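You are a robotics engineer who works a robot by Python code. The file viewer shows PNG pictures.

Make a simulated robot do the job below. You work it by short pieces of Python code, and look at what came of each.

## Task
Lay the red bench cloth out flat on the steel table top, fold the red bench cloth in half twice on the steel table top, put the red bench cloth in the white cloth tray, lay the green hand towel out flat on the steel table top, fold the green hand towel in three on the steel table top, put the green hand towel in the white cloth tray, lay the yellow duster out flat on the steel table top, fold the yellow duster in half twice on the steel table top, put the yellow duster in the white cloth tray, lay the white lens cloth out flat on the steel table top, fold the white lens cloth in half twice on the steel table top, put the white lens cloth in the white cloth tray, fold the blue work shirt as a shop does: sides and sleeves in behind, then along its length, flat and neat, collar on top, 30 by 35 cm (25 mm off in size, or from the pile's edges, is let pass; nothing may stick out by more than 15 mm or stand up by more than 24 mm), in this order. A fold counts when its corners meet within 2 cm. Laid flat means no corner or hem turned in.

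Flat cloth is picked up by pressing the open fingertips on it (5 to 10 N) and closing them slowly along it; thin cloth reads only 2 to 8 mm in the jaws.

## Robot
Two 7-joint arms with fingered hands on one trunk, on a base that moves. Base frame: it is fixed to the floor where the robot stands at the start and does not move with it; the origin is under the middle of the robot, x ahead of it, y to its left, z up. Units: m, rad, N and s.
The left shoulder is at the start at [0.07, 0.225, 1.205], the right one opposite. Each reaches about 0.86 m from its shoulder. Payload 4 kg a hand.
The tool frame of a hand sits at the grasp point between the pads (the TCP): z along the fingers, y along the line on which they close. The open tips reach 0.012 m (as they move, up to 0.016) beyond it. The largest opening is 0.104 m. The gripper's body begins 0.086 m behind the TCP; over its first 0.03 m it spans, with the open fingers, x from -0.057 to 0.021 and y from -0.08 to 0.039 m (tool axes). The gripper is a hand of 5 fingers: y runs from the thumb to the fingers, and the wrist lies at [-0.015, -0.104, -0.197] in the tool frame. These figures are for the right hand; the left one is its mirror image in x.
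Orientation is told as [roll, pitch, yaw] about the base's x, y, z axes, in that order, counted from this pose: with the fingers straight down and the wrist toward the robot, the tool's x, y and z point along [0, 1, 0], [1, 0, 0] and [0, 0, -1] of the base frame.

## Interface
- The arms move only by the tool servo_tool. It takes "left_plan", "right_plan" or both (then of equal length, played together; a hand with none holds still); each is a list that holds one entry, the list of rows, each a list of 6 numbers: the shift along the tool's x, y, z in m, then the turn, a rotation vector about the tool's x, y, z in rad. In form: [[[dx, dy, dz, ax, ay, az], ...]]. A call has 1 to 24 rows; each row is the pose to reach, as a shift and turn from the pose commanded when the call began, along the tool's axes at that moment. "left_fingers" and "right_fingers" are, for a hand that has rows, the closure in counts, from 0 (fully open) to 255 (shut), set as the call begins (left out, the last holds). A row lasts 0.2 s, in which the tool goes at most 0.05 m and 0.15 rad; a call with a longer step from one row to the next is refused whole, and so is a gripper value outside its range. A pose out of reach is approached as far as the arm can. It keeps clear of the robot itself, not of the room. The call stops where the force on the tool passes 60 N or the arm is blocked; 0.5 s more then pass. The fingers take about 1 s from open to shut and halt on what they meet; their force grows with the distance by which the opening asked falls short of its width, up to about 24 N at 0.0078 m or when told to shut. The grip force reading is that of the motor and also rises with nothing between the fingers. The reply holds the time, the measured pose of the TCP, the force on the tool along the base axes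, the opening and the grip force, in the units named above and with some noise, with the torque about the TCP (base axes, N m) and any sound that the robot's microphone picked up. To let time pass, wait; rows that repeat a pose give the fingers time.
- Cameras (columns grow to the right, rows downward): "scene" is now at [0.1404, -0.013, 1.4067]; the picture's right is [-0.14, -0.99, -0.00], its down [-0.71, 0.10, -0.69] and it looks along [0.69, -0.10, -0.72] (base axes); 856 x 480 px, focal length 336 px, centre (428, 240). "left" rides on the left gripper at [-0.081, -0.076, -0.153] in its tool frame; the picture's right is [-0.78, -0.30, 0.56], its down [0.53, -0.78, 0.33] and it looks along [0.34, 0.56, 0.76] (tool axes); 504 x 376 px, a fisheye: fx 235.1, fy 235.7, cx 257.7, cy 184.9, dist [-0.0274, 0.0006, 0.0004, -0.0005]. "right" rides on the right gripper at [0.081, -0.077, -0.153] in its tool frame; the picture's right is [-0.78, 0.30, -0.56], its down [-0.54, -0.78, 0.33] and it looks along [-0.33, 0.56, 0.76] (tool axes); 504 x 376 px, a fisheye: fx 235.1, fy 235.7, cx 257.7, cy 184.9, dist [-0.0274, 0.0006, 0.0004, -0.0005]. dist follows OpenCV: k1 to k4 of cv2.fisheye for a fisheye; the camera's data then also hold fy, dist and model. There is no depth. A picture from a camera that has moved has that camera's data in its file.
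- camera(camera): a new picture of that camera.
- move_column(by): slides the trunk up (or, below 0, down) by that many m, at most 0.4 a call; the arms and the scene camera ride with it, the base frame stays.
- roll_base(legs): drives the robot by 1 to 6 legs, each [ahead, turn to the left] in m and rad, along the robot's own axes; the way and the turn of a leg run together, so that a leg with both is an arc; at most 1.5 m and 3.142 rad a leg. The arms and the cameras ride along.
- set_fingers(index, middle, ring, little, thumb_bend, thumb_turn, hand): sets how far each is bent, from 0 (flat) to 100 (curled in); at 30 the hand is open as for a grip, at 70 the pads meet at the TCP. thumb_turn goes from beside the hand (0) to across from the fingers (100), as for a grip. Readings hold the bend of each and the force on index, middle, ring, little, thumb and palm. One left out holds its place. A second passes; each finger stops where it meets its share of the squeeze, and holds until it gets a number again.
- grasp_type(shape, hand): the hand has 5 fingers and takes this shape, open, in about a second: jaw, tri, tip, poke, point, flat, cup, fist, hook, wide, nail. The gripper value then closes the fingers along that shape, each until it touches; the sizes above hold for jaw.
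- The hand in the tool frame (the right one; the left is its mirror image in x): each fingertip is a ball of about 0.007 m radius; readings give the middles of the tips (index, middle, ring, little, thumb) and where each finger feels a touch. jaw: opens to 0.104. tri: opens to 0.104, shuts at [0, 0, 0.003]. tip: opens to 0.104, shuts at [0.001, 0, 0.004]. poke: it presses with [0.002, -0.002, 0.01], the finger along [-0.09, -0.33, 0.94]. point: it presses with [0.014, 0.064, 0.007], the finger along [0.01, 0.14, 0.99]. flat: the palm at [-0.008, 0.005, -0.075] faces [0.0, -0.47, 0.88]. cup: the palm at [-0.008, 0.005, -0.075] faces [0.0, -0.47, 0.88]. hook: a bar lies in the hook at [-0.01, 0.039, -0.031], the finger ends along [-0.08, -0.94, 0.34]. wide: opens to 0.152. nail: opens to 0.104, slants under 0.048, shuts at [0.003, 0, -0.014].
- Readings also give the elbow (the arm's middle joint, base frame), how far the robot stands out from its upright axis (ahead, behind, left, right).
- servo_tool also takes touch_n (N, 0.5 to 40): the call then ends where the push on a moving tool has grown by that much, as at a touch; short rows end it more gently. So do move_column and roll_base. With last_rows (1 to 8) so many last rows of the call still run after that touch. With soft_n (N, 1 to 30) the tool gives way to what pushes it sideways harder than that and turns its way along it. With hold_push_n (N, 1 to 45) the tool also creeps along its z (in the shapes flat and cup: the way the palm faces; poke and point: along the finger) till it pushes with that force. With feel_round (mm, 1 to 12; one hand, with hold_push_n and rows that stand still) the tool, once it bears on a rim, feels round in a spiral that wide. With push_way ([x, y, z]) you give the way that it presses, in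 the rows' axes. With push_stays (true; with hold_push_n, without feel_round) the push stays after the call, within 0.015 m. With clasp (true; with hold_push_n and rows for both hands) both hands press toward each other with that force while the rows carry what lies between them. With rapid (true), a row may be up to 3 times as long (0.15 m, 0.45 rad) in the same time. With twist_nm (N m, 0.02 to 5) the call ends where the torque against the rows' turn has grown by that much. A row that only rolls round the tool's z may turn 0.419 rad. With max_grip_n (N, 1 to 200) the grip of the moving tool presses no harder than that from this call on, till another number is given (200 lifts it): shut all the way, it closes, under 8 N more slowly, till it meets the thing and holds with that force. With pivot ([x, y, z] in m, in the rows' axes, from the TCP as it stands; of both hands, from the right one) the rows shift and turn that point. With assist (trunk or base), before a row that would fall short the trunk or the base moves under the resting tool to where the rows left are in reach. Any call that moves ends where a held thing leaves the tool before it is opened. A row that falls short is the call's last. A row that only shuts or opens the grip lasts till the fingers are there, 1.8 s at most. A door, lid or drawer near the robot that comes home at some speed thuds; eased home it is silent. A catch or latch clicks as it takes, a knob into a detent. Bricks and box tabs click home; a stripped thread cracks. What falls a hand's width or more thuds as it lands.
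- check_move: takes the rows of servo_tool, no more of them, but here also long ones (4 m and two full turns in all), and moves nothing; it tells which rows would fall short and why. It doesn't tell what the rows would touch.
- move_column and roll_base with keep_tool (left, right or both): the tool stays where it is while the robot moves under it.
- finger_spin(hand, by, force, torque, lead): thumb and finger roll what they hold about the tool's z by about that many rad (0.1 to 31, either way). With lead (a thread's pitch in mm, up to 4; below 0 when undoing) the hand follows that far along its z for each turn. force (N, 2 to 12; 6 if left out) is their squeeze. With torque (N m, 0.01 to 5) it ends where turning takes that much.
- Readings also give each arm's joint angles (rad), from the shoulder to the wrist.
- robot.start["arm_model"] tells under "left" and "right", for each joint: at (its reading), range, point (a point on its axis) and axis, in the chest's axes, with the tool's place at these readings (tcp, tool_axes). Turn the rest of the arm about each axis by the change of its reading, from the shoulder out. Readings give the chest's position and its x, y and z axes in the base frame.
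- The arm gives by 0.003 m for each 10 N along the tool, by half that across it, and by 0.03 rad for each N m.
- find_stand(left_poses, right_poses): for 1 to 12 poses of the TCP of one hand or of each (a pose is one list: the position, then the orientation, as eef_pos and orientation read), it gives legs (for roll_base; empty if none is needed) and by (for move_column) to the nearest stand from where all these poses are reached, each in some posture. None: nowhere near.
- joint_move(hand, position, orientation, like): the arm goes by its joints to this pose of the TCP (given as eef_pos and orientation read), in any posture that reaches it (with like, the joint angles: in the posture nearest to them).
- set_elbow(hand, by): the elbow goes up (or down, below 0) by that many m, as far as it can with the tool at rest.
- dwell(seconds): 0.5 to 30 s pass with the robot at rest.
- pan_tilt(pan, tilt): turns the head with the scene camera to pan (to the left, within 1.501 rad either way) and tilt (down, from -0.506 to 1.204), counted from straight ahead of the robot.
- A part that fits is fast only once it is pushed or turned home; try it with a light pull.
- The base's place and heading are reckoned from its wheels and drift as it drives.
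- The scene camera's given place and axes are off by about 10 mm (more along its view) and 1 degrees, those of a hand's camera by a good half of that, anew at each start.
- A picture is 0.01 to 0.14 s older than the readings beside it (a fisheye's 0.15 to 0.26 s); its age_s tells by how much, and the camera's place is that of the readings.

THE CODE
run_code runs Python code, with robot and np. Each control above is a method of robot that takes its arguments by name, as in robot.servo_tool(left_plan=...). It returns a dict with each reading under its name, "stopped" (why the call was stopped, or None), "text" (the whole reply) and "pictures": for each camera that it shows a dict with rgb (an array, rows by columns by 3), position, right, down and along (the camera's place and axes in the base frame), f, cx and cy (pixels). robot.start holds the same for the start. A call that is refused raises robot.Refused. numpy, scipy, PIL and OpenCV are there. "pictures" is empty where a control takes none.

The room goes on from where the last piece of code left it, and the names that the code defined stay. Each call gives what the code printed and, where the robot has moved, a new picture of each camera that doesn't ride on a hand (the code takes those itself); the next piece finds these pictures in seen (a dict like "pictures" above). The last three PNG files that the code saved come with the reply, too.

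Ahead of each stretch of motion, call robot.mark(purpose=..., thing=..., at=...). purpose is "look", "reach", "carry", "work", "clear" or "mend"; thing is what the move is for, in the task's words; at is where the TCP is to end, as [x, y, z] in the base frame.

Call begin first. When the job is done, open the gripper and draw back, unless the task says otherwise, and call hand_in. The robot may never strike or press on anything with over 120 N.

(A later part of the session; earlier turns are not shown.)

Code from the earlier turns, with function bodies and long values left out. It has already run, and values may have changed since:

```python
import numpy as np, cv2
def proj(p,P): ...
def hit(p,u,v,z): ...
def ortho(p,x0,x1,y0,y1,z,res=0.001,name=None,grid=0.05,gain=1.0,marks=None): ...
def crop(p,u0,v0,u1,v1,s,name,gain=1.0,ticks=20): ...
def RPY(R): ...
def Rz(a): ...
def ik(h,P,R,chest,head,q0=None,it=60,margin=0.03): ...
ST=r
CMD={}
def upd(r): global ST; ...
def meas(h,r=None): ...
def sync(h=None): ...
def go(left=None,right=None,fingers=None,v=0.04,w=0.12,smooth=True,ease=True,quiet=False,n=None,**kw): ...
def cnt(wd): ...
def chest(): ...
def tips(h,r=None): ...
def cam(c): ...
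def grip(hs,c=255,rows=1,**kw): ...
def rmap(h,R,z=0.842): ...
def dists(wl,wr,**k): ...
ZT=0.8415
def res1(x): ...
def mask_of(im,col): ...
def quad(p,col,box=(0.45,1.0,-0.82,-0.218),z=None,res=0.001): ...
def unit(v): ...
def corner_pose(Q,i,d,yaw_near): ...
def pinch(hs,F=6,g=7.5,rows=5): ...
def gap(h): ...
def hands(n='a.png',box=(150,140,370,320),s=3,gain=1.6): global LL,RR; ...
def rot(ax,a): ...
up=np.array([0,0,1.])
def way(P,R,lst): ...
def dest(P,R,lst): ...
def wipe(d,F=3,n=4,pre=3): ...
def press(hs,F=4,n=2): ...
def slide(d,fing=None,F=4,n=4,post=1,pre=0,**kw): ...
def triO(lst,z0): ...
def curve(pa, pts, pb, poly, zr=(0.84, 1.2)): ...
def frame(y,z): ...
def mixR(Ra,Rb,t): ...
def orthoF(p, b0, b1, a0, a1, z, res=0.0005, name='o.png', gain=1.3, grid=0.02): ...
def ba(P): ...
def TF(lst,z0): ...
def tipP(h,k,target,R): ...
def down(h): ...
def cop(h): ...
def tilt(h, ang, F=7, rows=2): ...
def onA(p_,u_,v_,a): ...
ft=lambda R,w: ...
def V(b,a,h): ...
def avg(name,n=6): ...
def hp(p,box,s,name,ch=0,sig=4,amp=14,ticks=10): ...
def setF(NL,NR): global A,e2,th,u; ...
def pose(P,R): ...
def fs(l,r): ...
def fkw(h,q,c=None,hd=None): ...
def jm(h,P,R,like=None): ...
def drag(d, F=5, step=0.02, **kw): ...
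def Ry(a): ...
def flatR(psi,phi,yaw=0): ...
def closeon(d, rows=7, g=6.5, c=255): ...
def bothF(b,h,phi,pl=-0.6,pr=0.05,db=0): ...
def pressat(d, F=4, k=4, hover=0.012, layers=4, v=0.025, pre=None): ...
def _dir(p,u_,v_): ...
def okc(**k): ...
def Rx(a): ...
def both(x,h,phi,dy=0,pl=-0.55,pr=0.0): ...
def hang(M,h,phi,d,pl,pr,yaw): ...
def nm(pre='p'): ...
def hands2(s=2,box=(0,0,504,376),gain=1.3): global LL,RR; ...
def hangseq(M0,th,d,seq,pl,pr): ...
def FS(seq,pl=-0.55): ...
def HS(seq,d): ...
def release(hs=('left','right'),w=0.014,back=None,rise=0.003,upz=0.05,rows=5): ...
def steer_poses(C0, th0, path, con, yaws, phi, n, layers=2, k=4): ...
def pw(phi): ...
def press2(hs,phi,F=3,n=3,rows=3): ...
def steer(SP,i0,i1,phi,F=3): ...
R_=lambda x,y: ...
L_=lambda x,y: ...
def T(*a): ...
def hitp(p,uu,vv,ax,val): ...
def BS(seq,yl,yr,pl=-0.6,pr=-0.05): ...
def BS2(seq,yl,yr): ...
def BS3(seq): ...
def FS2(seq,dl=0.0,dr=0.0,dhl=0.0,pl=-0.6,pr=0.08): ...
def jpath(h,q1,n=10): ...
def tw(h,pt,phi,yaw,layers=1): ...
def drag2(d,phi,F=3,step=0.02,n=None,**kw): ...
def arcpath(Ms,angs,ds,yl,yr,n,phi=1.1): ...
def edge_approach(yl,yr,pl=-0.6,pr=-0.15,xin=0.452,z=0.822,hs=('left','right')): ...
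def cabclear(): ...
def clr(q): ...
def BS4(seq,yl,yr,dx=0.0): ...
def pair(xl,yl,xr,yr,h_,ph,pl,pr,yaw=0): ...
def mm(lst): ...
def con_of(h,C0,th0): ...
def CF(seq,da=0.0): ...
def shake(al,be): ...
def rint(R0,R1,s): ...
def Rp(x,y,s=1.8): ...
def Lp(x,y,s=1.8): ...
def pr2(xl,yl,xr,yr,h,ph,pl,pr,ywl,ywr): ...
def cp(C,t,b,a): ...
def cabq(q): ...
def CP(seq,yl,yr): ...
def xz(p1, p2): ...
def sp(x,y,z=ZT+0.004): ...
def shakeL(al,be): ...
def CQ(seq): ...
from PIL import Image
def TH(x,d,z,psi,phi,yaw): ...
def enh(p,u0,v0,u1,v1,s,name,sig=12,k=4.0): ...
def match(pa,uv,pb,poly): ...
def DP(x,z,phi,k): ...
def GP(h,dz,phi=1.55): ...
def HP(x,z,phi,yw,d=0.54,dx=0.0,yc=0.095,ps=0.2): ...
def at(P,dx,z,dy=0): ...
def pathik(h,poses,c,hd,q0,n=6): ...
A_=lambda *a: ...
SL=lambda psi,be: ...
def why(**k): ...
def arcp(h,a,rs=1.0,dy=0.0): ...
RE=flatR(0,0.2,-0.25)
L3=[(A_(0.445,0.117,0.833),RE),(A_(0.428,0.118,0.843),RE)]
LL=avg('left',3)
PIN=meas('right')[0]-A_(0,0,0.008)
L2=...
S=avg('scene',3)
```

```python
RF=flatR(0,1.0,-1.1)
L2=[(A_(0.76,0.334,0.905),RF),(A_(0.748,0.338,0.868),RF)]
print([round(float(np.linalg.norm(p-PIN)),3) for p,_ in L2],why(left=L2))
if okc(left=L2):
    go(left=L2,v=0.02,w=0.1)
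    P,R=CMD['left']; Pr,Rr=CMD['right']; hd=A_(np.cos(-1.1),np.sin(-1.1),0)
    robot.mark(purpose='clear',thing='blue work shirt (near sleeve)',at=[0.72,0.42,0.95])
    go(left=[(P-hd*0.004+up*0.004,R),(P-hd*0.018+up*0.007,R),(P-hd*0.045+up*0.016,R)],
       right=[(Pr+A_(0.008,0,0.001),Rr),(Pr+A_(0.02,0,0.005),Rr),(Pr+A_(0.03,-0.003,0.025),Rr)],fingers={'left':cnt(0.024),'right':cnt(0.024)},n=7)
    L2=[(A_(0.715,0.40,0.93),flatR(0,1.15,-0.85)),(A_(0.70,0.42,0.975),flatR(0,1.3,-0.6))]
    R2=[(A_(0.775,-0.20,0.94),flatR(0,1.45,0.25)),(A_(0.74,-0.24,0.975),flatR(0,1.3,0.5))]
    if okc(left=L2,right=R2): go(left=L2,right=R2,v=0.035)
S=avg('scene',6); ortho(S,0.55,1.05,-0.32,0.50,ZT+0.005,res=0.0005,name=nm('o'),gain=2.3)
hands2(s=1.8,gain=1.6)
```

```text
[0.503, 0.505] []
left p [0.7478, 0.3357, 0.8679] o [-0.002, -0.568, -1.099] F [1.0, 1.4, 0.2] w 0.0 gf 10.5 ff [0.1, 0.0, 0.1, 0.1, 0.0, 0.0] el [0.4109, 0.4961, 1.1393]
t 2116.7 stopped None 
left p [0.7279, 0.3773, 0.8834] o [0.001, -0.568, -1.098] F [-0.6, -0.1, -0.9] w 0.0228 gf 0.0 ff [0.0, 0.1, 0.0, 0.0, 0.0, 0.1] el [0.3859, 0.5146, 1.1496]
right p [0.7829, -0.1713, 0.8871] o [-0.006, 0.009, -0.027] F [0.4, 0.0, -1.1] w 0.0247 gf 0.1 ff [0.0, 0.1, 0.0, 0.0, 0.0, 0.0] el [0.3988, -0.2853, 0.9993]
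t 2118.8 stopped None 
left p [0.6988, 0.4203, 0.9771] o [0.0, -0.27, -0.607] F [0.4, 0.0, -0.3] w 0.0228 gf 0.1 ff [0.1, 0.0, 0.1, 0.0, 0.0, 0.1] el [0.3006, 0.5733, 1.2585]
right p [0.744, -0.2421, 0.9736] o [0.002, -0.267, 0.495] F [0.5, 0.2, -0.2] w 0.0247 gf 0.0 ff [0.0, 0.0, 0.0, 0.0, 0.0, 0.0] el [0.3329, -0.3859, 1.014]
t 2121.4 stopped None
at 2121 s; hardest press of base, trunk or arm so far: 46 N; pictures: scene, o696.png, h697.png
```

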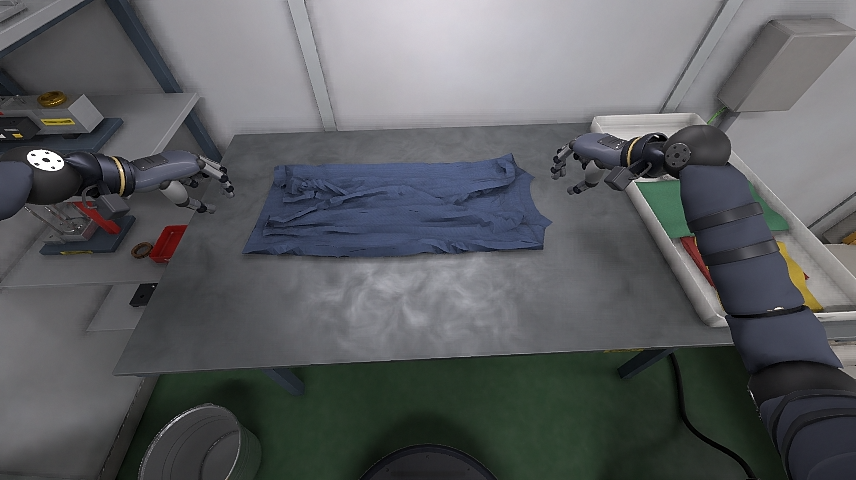

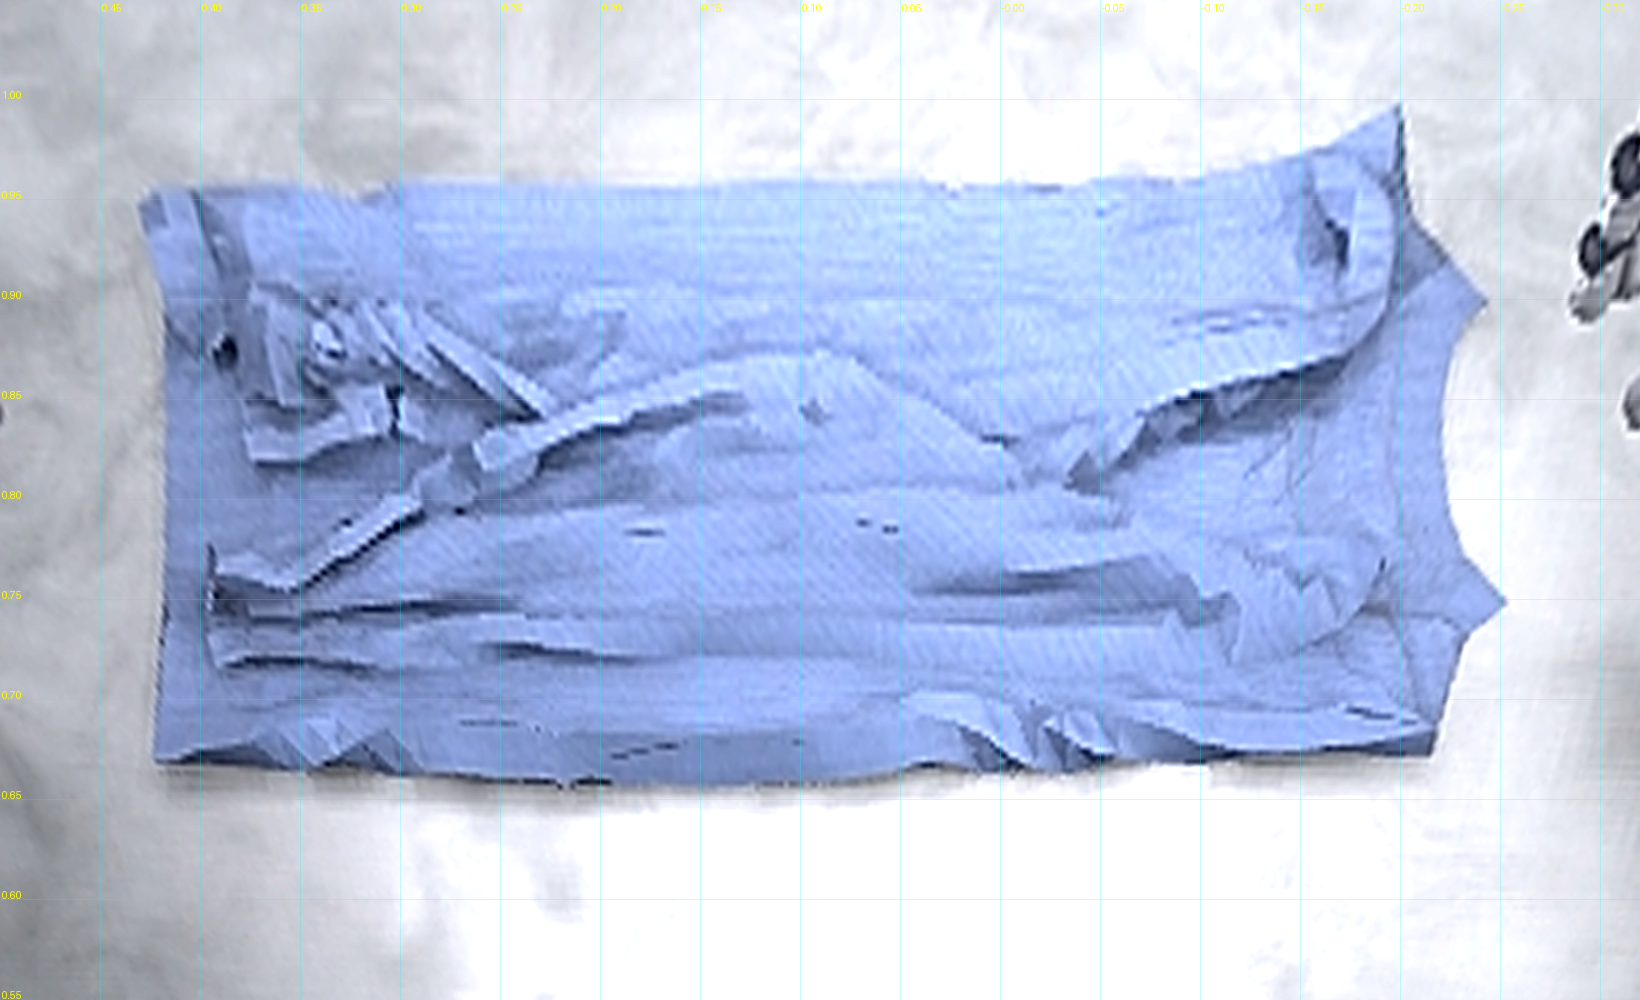

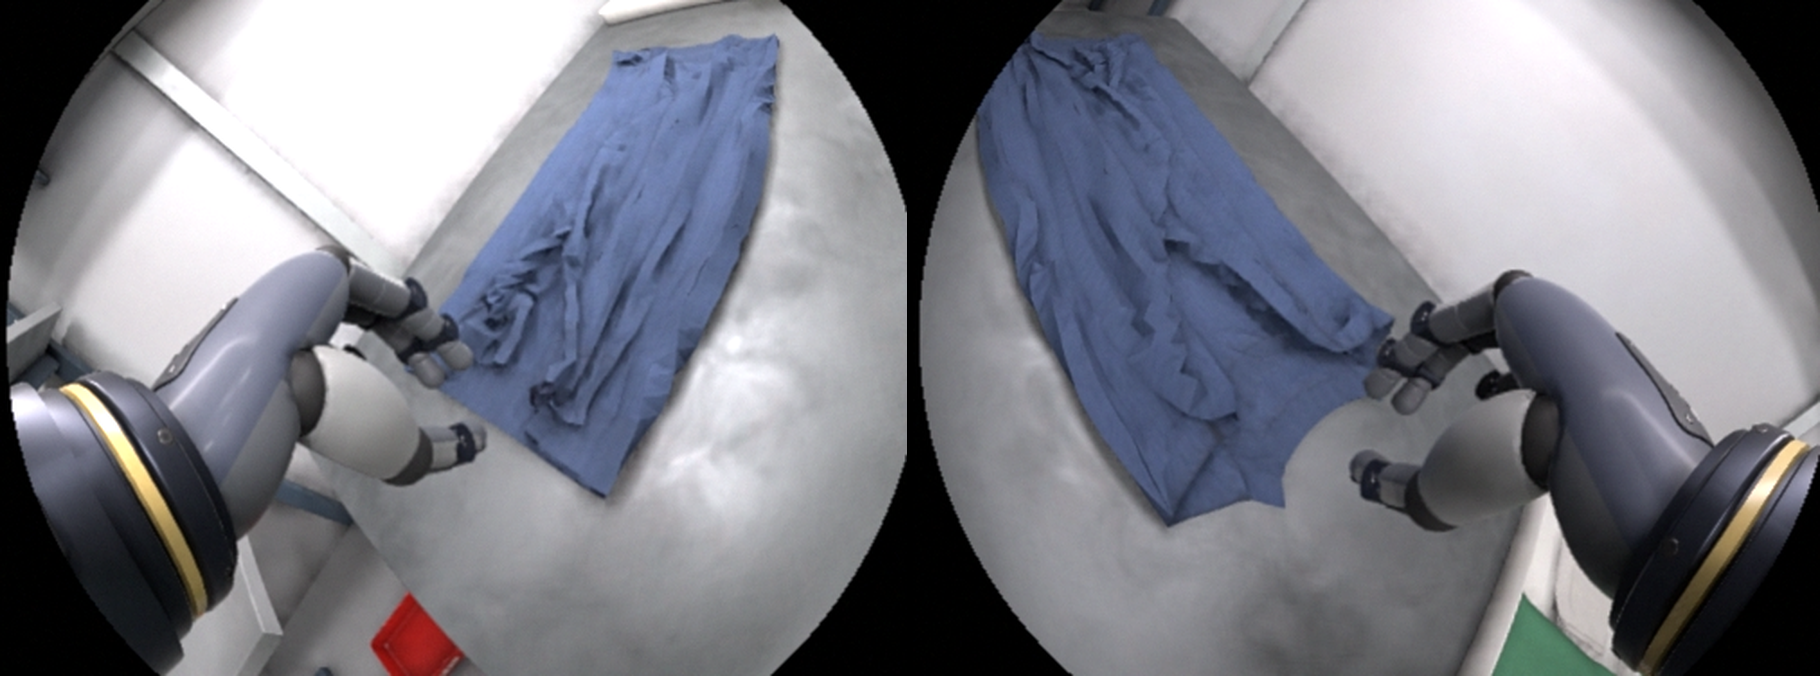

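```python
import cv2
from scipy import ndimage as ndi
S=avg('scene',8); LL=avg('left',8); RR=avg('right',8)
print({k:(v if k not in('rgb','f32','raw') else '..') for k,v in LL.items()})
try: print(proj(LL,np.array([[0.8,0.3,0.85],[0.7,0.2,0.85]])))
except Exception as e: print('err',e)
```

```text
{'position': array([0.5447, 0.4204, 1.1041]), 'right': array([-0.5552, -0.5557, -0.6188]), 'down': array([-0.2362,  0.8188, -0.5232]), 'along': array([ 0.7975, -0.1443, -0.5859]), 'f': 235.1, 'cx': 257.7, 'cy': 184.9, 'fy': 235.7, 'dist': array([-0.0274,  0.0006,  0.0004, -0.0005]), 'model': 'fisheye', 'age_s': 0.241, 'rgb': '..', 'raw': '..', 'name': 'left', 'f32': '..'}
[[309.0753 168.6637]
 [387.0164 128.4595]]
at 2121 s; hardest press of base, trunk or arm so far: 46 N; pictures: none, as the robot has not moved
```

```python
import matplotlib; matplotlib.use('Agg')
def warp(p,X,Y,z):
    uv=proj(p,np.c_[X.ravel(),Y.ravel(),np.full(X.size,z)]).astype(np.float32)
    g=np.log(np.asarray(p['f32'],np.float32).sum(2)+30)
    out=cv2.remap(g,uv[:,0].reshape(X.shape),uv[:,1].reshape(X.shape),cv2.INTER_CUBIC,borderValue=np.nan)
    return out
def hmap(pairs,x0,x1,y0,y1,zs=np.arange(-0.004,0.056,0.001),res=0.002,sig=5,hp=5):
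    xs=np.arange(x1,x0,-res); ys=np.arange(y1,y0,-res); X,Y=np.meshgrid(xs,ys,indexing='ij'); C=[]
    G=ndi.gaussian_filter
    for z in zs:
        W={}; c=0; wsum=0
        for pa,pb in pairs:
            for p in (pa,pb):
                if id(p) not in W:
                    a=warp(p,X,Y,ZT+z); m=np.isfinite(a); a=np.where(m,a,np.nanmean(a)); a=G(a,0.8); W[id(p)]=(a-G(a,hp),m)
            (a,ma),(b,mb)=W[id(pa)],W[id(pb)]
            n=G(a*b,sig)/np.sqrt((G(a*a,sig)+1e-4)*(G(b*b,sig)+1e-4)); c=c+n*(ma&mb); wsum=wsum+1.0*(ma&mb)
        C.append(c/np.maximum(wsum,1))
    C=np.array(C); k=C.argmax(0); return xs,ys,zs[k],C.max(0)
def showh(hm,name,thr=0.3,vmax=0.045,bg=None):
    xs,ys,H,Q=hm; col=cv2.applyColorMap(np.clip(H/vmax*255,0,255).astype(np.uint8),cv2.COLORMAP_JET)[:,:,::-1].astype(float)
    col[Q<thr]=60; s=4; im=Image.fromarray(col.astype(np.uint8)).resize((len(ys)*s,len(xs)*s),Image.NEAREST)
    from PIL import ImageDraw
    d=ImageDraw.Draw(im); res=xs[0]-xs[1]
    for i in range(5,len(xs),10):
        for j in range(5,len(ys),10):
            if Q[i,j]>=thr: d.text((j*s-6,i*s-5),str(int(round(H[i,j]*1000))),fill=(255,255,255))
    for i in range(5,len(xs),20): d.text((0,i*s-5),'%.2f'%xs[i],fill=(255,255,0))
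    for j in range(5,len(ys),20): d.text((j*s-8,0),'%.2f'%ys[j],fill=(255,255,0))
    im.save(name)
showh(hmap([(S,LL)],0.62,1.02,0.05,0.47),nm('m'))
showh(hmap([(S,RR)],0.62,1.02,-0.29,0.15),nm('m'))
```

```text
Traceback (most recent call last):
  File "code763", line 1, in <module>
    import matplotlib; matplotlib.use('Agg')
    ^^^^^^^^^^^^^^^^^
ModuleNotFoundError: No module named 'matplotlib'
at 2121 s; hardest press of base, trunk or arm so far: 46 N; pictures: none, as the robot has not moved
```

```python
def warp(p,X,Y,z):
    uv=proj(p,np.c_[X.ravel(),Y.ravel(),np.full(X.size,z)]).astype(np.float32)
    g=np.log(np.asarray(p['f32'],np.float32).sum(2)+30)
    out=cv2.remap(g,uv[:,0].reshape(X.shape),uv[:,1].reshape(X.shape),cv2.INTER_CUBIC,borderValue=np.nan)
    return out
def hmap(pairs,x0,x1,y0,y1,zs=np.arange(-0.004,0.056,0.001),res=0.002,sig=5,hp=5):
    xs=np.arange(x1,x0,-res); ys=np.arange(y1,y0,-res); X,Y=np.meshgrid(xs,ys,indexing='ij'); C=[]
    G=ndi.gaussian_filter
    for z in zs:
        W={}; c=0; wsum=0
        for pa,pb in pairs:
            for p in (pa,pb):
                if id(p) not in W:
                    a=warp(p,X,Y,ZT+z); m=np.isfinite(a); a=np.where(m,a,np.nanmean(a)); a=G(a,0.8); W[id(p)]=(a-G(a,hp),m)
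            (a,ma),(b,mb)=W[id(pa)],W[id(pb)]
            n=G(a*b,sig)/np.sqrt((G(a*a,sig)+1e-4)*(G(b*b,sig)+1e-4)); c=c+n*(ma&mb); wsum=wsum+1.0*(ma&mb)
        C.append(c/np.maximum(wsum,1))
    C=np.array(C); k=C.argmax(0); return xs,ys,zs[k],C.max(0)
def showh(hm,name,thr=0.3,vmax=0.045):
    xs,ys,H,Q=hm; col=cv2.applyColorMap(np.clip(H/vmax*255,0,255).astype(np.uint8),cv2.COLORMAP_JET)[:,:,::-1].astype(float)*0.75
    col[Q<thr]=60; s=4; im=Image.fromarray(col.astype(np.uint8)).resize((len(ys)*s,len(xs)*s),Image.NEAREST)
    from PIL import ImageDraw
    d=ImageDraw.Draw(im)
    for i in range(5,len(xs),10):
        for j in range(5,len(ys),10):
            if Q[i,j]>=thr: d.text((j*s-6,i*s-5),str(int(round(H[i,j]*1000))),fill=(255,255,255))
    for i in range(5,len(xs),20): d.text((0,i*s-5),'%.2f'%xs[i],fill=(255,255,0))
    for j in range(5,len(ys),20): d.text((j*s-8,0),'%.2f'%ys[j],fill=(255,255,0))
    im.save(name)
showh(hmap([(S,LL)],0.62,1.02,0.05,0.47),nm('m'))
showh(hmap([(S,RR)],0.62,1.02,-0.29,0.15),nm('m'))
```

```text
at 2121 s; hardest press of base, trunk or arm so far: 46 N; pictures: m698.png, m699.png
```

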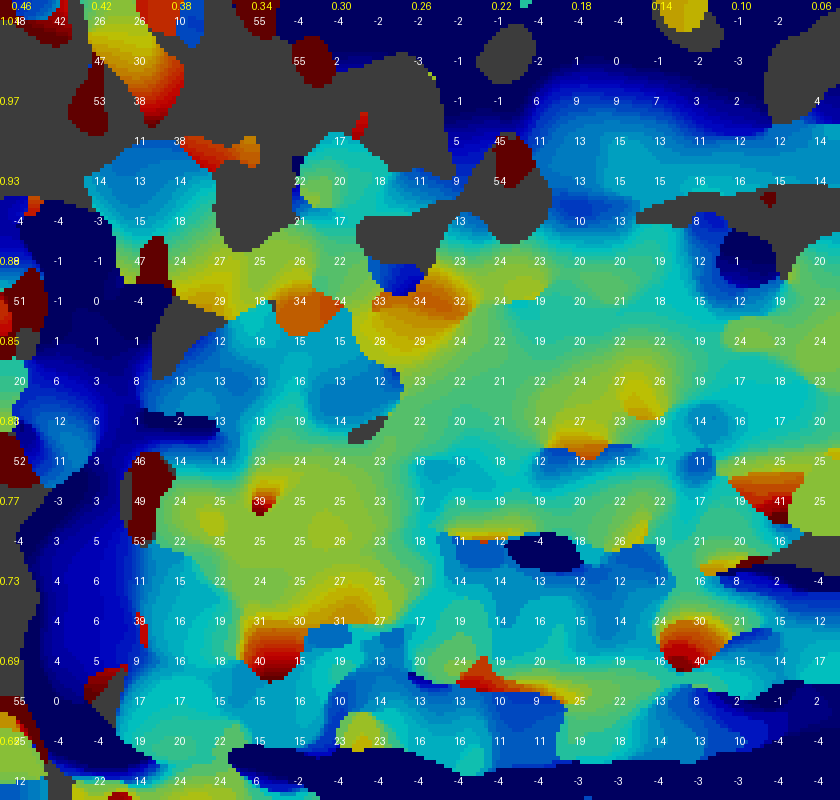

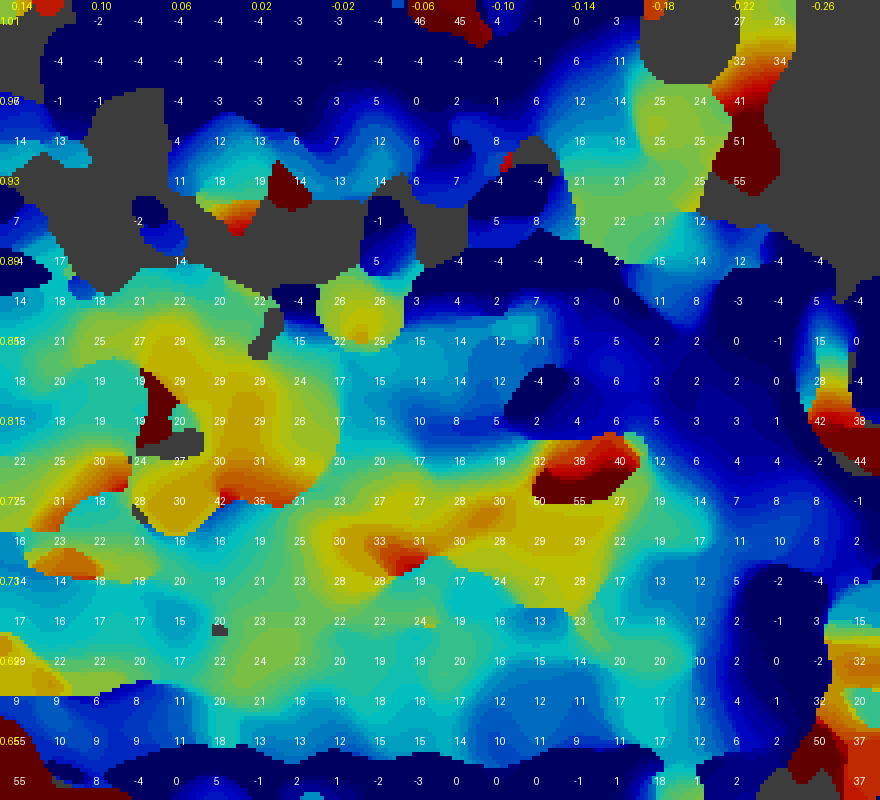

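```python
from scipy.interpolate import PchipInterpolator as PCH
C0=A_(0.812,0.087,0); phi=1.55
cxf=PCH([0,30,45,67,90.5],[0.812,0.777,0.756,0.735,0.715]); cyf=PCH([0,90.5],[0.087,0.08])
def rot_pose(P,R,th):
    Q=Rz(-np.radians(th)); c=A_(float(cxf(th)),float(cyf(th)),0)
    return c+Q@(P-C0),Q@R
PLr=A_(0.812,0.262,ZT+0.022); RLr=flatR(0,phi,np.radians(35))
PRr=A_(0.812,-0.105,ZT+0.022); RRr=flatR(0,phi,np.radians(48))
for bx,cz in ((0.2,1.2),(0.21,1.18),(0.19,1.22)):
    c=A_(bx,0.037,cz)
    for h,P,R in (('left',PLr,RLr),('right',PRr,RRr)):
        q0=ik(h,P,R,c,0.0,q0=np.array(ST[h+'_joint angles']),it=150)[0]
        w,qs=pathik(h,[rot_pose(P,R,t) for t in (0,30,60,90.5)],c,0.0,q0)
        print(bx,cz,h,round(w,4),qs[-1])
print(rot_pose(PLr,RLr,90.5)[0],rot_pose(PRr,RRr,90.5)[0])
print(hit(S,428,128,ZT),hit(S,300,131,ZT))
crop(S,200,110,640,170,4,nm('c'),gain=1.5,ticks=10)
```

```text
0.2 1.2 left 0.0003 (array([ 1.46,  0.27, -1.87,  0.89,  2.06, -0.64, -0.57]), 0.0001, array([0.59, 0.33, 1.16]))
0.2 1.2 right 0.005 (array([-0.12, -0.37, -0.97,  1.95, -1.12, -1.98,  1.15]), 0.005, array([ 0.24, -0.05,  0.9 ]))
0.21 1.18 left 0.0003 (array([ 1.52,  0.31, -1.91,  1.  ,  2.04, -0.62, -0.49]), 0.0001, array([0.6 , 0.35, 1.16]))
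0.21 1.18 right 0.0149 (array([-0.17, -0.37, -1.01,  2.01, -1.17, -1.98,  1.11]), 0.0149, array([ 0.24, -0.05,  0.88]))
0.19 1.22 left 0.0003 (array([ 1.39,  0.22, -1.82,  0.76,  2.08, -0.66, -0.67]), 0.0002, array([0.58, 0.31, 1.16]))
0.19 1.22 right 0.0001 (array([-0.08, -0.35, -0.96,  1.89, -1.05, -1.98,  1.2 ]), 0.0, array([ 0.25, -0.06,  0.92]))
[0.89   0.0785 0.8635] [0.523  0.0817 0.8635]
[1.122  0.0251 0.8415] [1.1132 0.4015 0.8415]
at 2121 s; hardest press of base, trunk or arm so far: 46 N; pictures: c700.png
```

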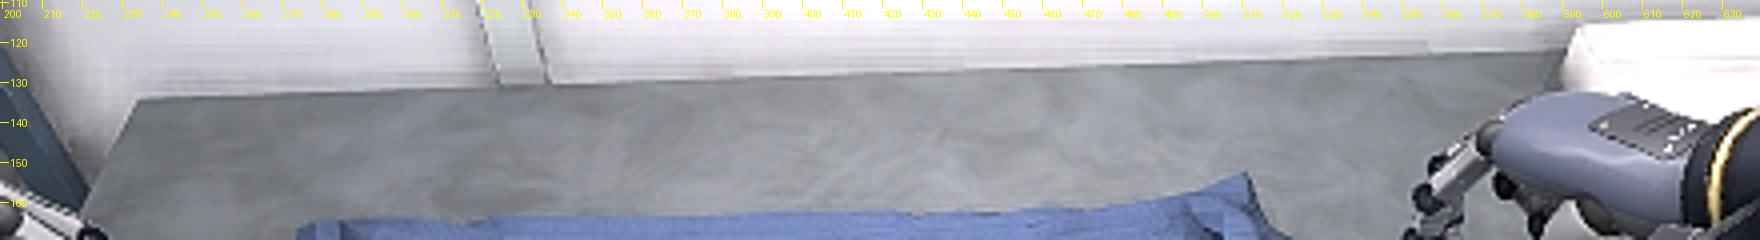

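```python
robot.mark(purpose='reach',thing='blue work shirt (to turn it, collar toward me)',at=PLr.tolist())
r=upd(robot.roll_base(legs=[[0.07,0.0]])); sync()
r=upd(robot.move_column(by=-0.028)); sync(); print(chest())
PLr=A_(0.812,0.262,ZT+0.03); RLr=flatR(0,phi,np.radians(35))
PRr=A_(0.805,-0.095,ZT+0.03); RRr=flatR(0,phi,np.radians(66))
L2=[(PLr+A_(-0.005,0.03,0.05),rint(CMD['left'][1],RLr,0.85)),(PLr,RLr)]
R2=[(PRr+A_(0,-0.03,0.05),rint(CMD['right'][1],RRr,0.85)),(PRr,RRr)]
ths=(0,30,60,90.5)
print(why(left=L2+[rot_pose(PLr,RLr,t) for t in ths[1:]],right=R2+[rot_pose(PRr,RRr,t) for t in ths[1:]]))
if okc(left=L2,right=R2):
    go(left=L2,right=R2,v=0.03,w=0.13,fingers={'left':cnt(0.095),'right':cnt(0.09)})
    press2(('left','right'),phi,F=7,n=3,rows=5)
    print(tips('left'),tips('right'))
hands2(s=1.8,gain=1.6)
```

```text
(array([0.1937, 0.0359, 1.2115]), -0.003)
['left hand would fall short: row 1, 2, 3, 4 (row 1: joint 5, 7 at its end (1 is at the shoulder); short by 0.06 m and 0.471 rad; another posture of the arm reaches the last pose; with assist the robot looks for a place from which t']
at 2124 s; hardest press of base, trunk or arm so far: 46 N; pictures: scene, h701.png
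```

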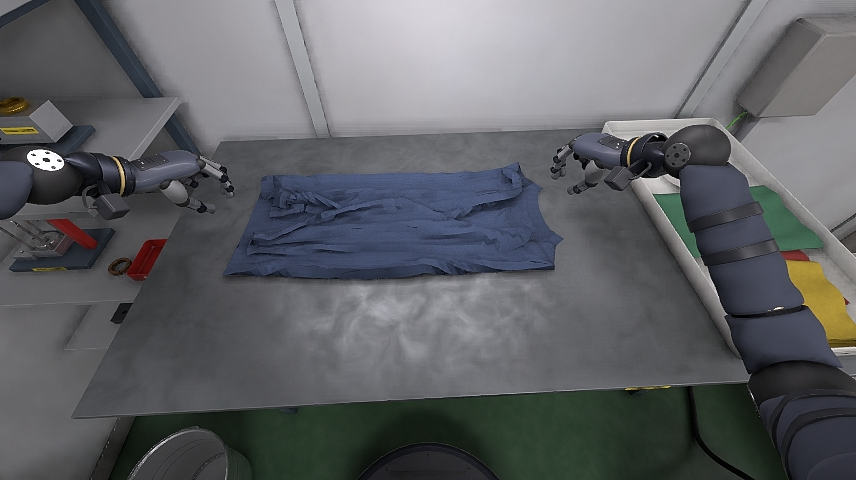

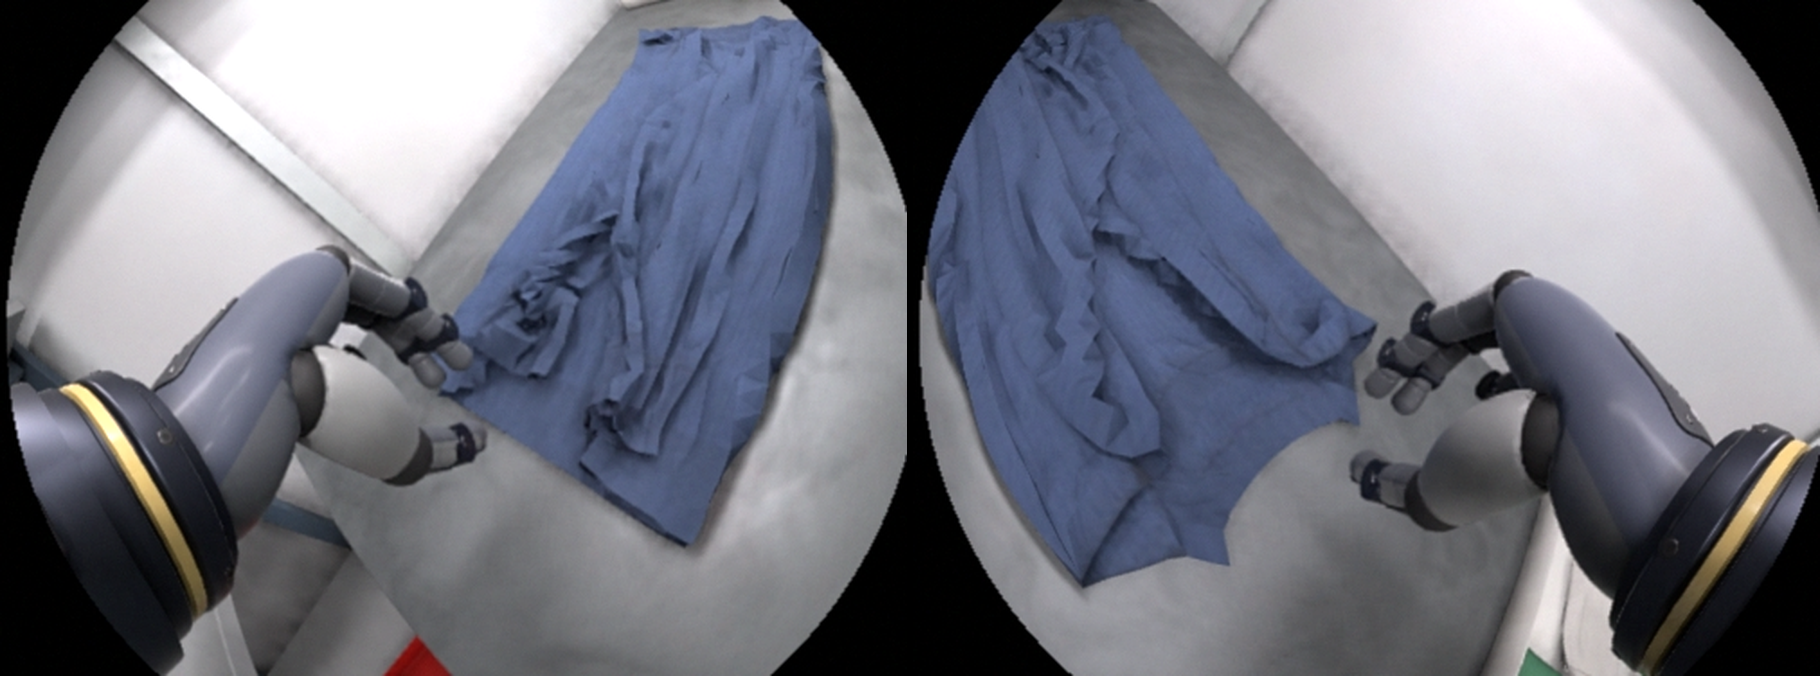

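```python
print(ST['left_joint angles'],ST['right_joint angles'],ST['left_elbow'])
c,hd=chest(); PH=PLr+A_(-0.01,0.02,0.075)
q,e,el=ik('left',PH,RLr,c,hd,q0=A_(0.8,0.4,-0.4,1.6,0.2,-1.5,1.4),it=200); print(q,e,el)
print(pathik('left',[(PH,RLr)]+[rot_pose(PLr,RLr,t) for t in ths],c,hd,q))
qa=np.array(ST['left_joint angles'])
for s in np.linspace(0,1,7):
    P,R,J=fkw('left',qa+(q-qa)*s); print(round(s,2),P.round(3),np.round(R[:,2],2),np.round(J[3],2),np.round(J[5],2))
```

```text
[1.888, 1.285, -2.279, 1.595, -0.702, 0.387, 2.182] [0.496, 0.663, -0.211, 1.688, 0.976, -1.126, -0.232] [0.3727, 0.5746, 1.23]
[ 0.7765  0.4981 -0.6357  1.7259  0.2205 -1.8018  1.0977] 2.6268264038242865e-05 [0.4833 0.4075 1.012 ]
(0.00025665412687483517, [(array([ 0.7 ,  0.44, -0.7 ,  1.6 ,  0.13, -1.64,  1.17]), 0.0, array([0.47, 0.39, 0.99])), (array([ 0.8 ,  0.46, -0.74,  1.42,  0.41, -1.26,  0.68]), 0.0001, array([0.49, 0.4 , 1.01])), (array([ 0.93,  0.37, -0.81,  1.17,  0.78, -1.05,  0.08]), 0.0002, array([0.52, 0.37, 1.04])), (array([ 1.05,  0.17, -0.83,  0.84,  1.13, -1.06, -0.6 ]), 0.0001, array([0.56, 0.3 , 1.06]))])
0.0 [0.77  0.418 0.95 ] [ 0.22 -0.15 -0.96] [0.37 0.57 1.23] [0.65 0.52 1.11]
0.17 [0.861 0.348 1.022] [ 0.55 -0.17 -0.82] [0.42 0.55 1.22] [0.69 0.45 1.13]
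0.33 [0.915 0.296 1.081] [ 0.74 -0.14 -0.65] [0.45 0.53 1.2 ] [0.71 0.37 1.13]
0.5 [0.938 0.276 1.106] [ 0.8  -0.03 -0.59] [0.48 0.5  1.16] [0.72 0.3  1.14]
0.67 [0.93  0.28  1.084] [ 0.71  0.09 -0.69] [0.5  0.47 1.11] [0.72 0.26 1.14]
0.83 [0.886 0.287 1.021] [ 0.45  0.12 -0.89] [0.5  0.44 1.06] [0.71 0.23 1.15]
1.0 [0.802 0.282 0.947] [ 0.02  0.01 -1.  ] [0.48 0.41 1.01] [0.7  0.23 1.14]
at 2124 s; hardest press of base, trunk or arm so far: 46 N; pictures: none, as the robot has not moved
```

```python
jm('left',PH,RLr,like=q)
L2=[(PLr+A_(-0.003,0.006,0.03),RLr),(PLr,RLr)]
R2=[(PRr+A_(0,-0.03,0.05),rint(CMD['right'][1],RRr,0.85)),(PRr,RRr)]
print(why(left=L2+[rot_pose(PLr,RLr,t) for t in ths[1:]],right=R2+[rot_pose(PRr,RRr,t) for t in ths[1:]]))
if okc(left=L2,right=R2):
    go(left=L2,right=R2,v=0.03,w=0.13,fingers={'left':cnt(0.095),'right':cnt(0.09)})
    press2(('left','right'),phi,F=7,n=3,rows=5)
    print(tips('left'),tips('right'))
hands2(s=1.8,gain=1.6)
```

```text
left p [0.8015, 0.2831, 0.9458] o [0.0, -0.021, 0.612] F [0.3, -0.2, -0.7] w 0.0226 gf 0.1 ff [0.0, 0.1, 0.0, 0.0, 0.1, 0.0] el [0.4868, 0.4132, 1.0124]
t 2127.5 stopped None 
[0.789, 0.504, -0.653, 1.728, 0.236, -1.803, 1.114]
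[]
left p [0.8138, 0.2609, 0.873] o [0.0, -0.021, 0.612] F [0.6, 0.7, -0.5] w 0.0962 gf 0.0 ff [0.0, 0.0, 0.1, 0.0, 0.0, 0.1] el [0.4732, 0.3887, 0.9867]
right p [0.8064, -0.0938, 0.8714] o [-0.001, -0.016, 1.148] F [0.3, 0.9, 0.0] w 0.0902 gf 0.0 ff [0.0, 0.0, 0.0, 0.0, 0.0, 0.1] el [0.4919, -0.3086, 0.9997]
t 2130.5 stopped None 
press [([0.8137, 0.2596, 0.862], [0.2, 0.0, 2.5], [0.1, 0.0, 0.0, 0.0, 0.0, 0.0]), ([0.8062, -0.0933, 0.8573], [-1.0, 0.1, 1.6], [0.1, 0.0, 0.1, 0.1, 0.0, 0.0])]
press [([0.8131, 0.2605, 0.8598], [1.1, -0.2, 6.1], [0.0, 0.0, 0.1, 0.1, 0.1, 0.1]), ([0.8053, -0.0934, 0.8561], [-0.1, -2.1, 6.3], [0.0, 0.0, 0.0, 0.0, 0.0, 0.0])]
[[0.862  0.2845 0.857 ]
 [0.8533 0.3004 0.8573]
 [0.7916 0.2766 0.9164]
 [0.7844 0.284  0.9216]
 [0.7664 0.2287 0.8554]] [[ 0.8179 -0.0419  0.8537]
 [ 0.8344 -0.0502  0.8535]
 [ 0.8249 -0.1113  0.9116]
 [ 0.834  -0.1168  0.918 ]
 [ 0.7833 -0.1415  0.8518]]
at 2134 s; hardest press of base, trunk or arm so far: 46 N; pictures: scene, h702.png
```

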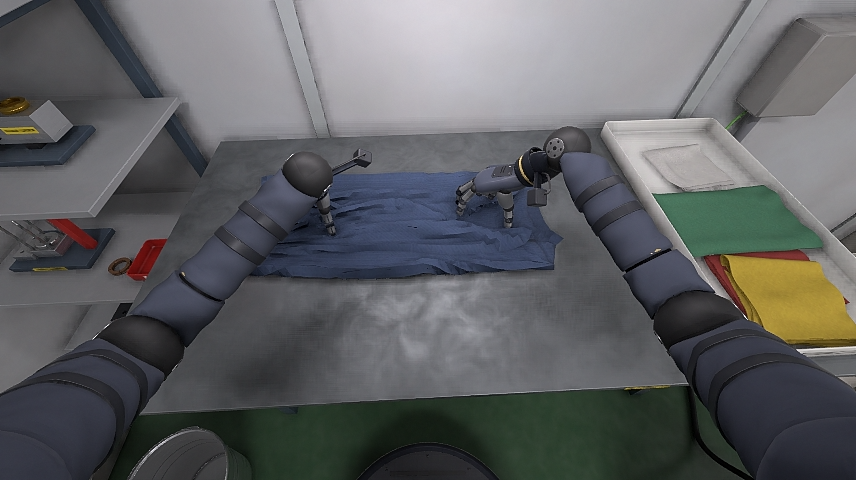

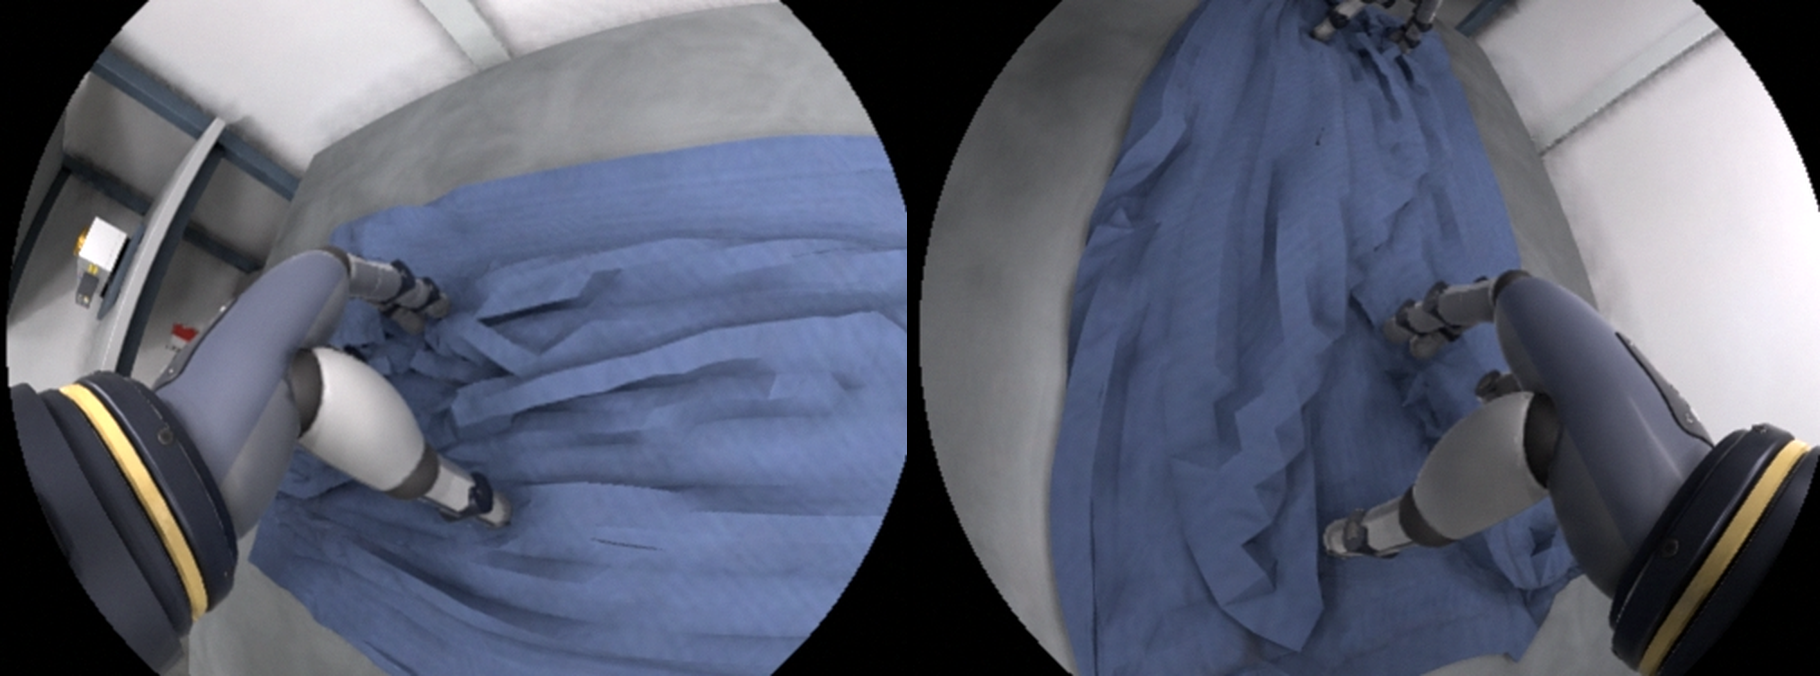

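```python
B0={h:(CMD[h][0].copy(),CMD[h][1].copy()) for h in ('left','right')}
TH=[0,1,3,6,10,14,18,22,26,30,33,35]
SP={h:[rot_pose(*B0[h],t) for t in TH] for h in B0}
robot.mark(purpose='work',thing='blue work shirt (turn it, collar toward me)',at=[0.89,0.08,0.86])
steer(SP,0,len(TH)-1,phi,F=7)
S=avg('scene',4); ortho(S,0.40,1.13,-0.35,0.52,ZT+0.008,res=0.0007,name=nm('o'),gain=2.3)
hands2(s=1.8,gain=1.6)
```

```text
left p [0.8696, 0.2259, 0.858] o [-0.004, -0.033, 0.002] F [-1.0, 1.1, 5.6] w 0.0913 gf 0.1 ff [0.0, 0.0, 0.1, 0.1, 0.0, 0.1] el [0.4926, 0.396, 1.0086]
right p [0.6609, -0.0607, 0.8545] o [-0.009, -0.036, 0.541] F [0.9, -0.7, 6.1] w 0.089 gf 1.1 ff [0.0, 0.0, 0.0, 0.0, 0.0, 0.0] el [0.3674, -0.323, 0.9263]
t 2136.9 stopped None
at 2137 s; hardest press of base, trunk or arm so far: 46 N; pictures: scene, o703.png, h704.png
```

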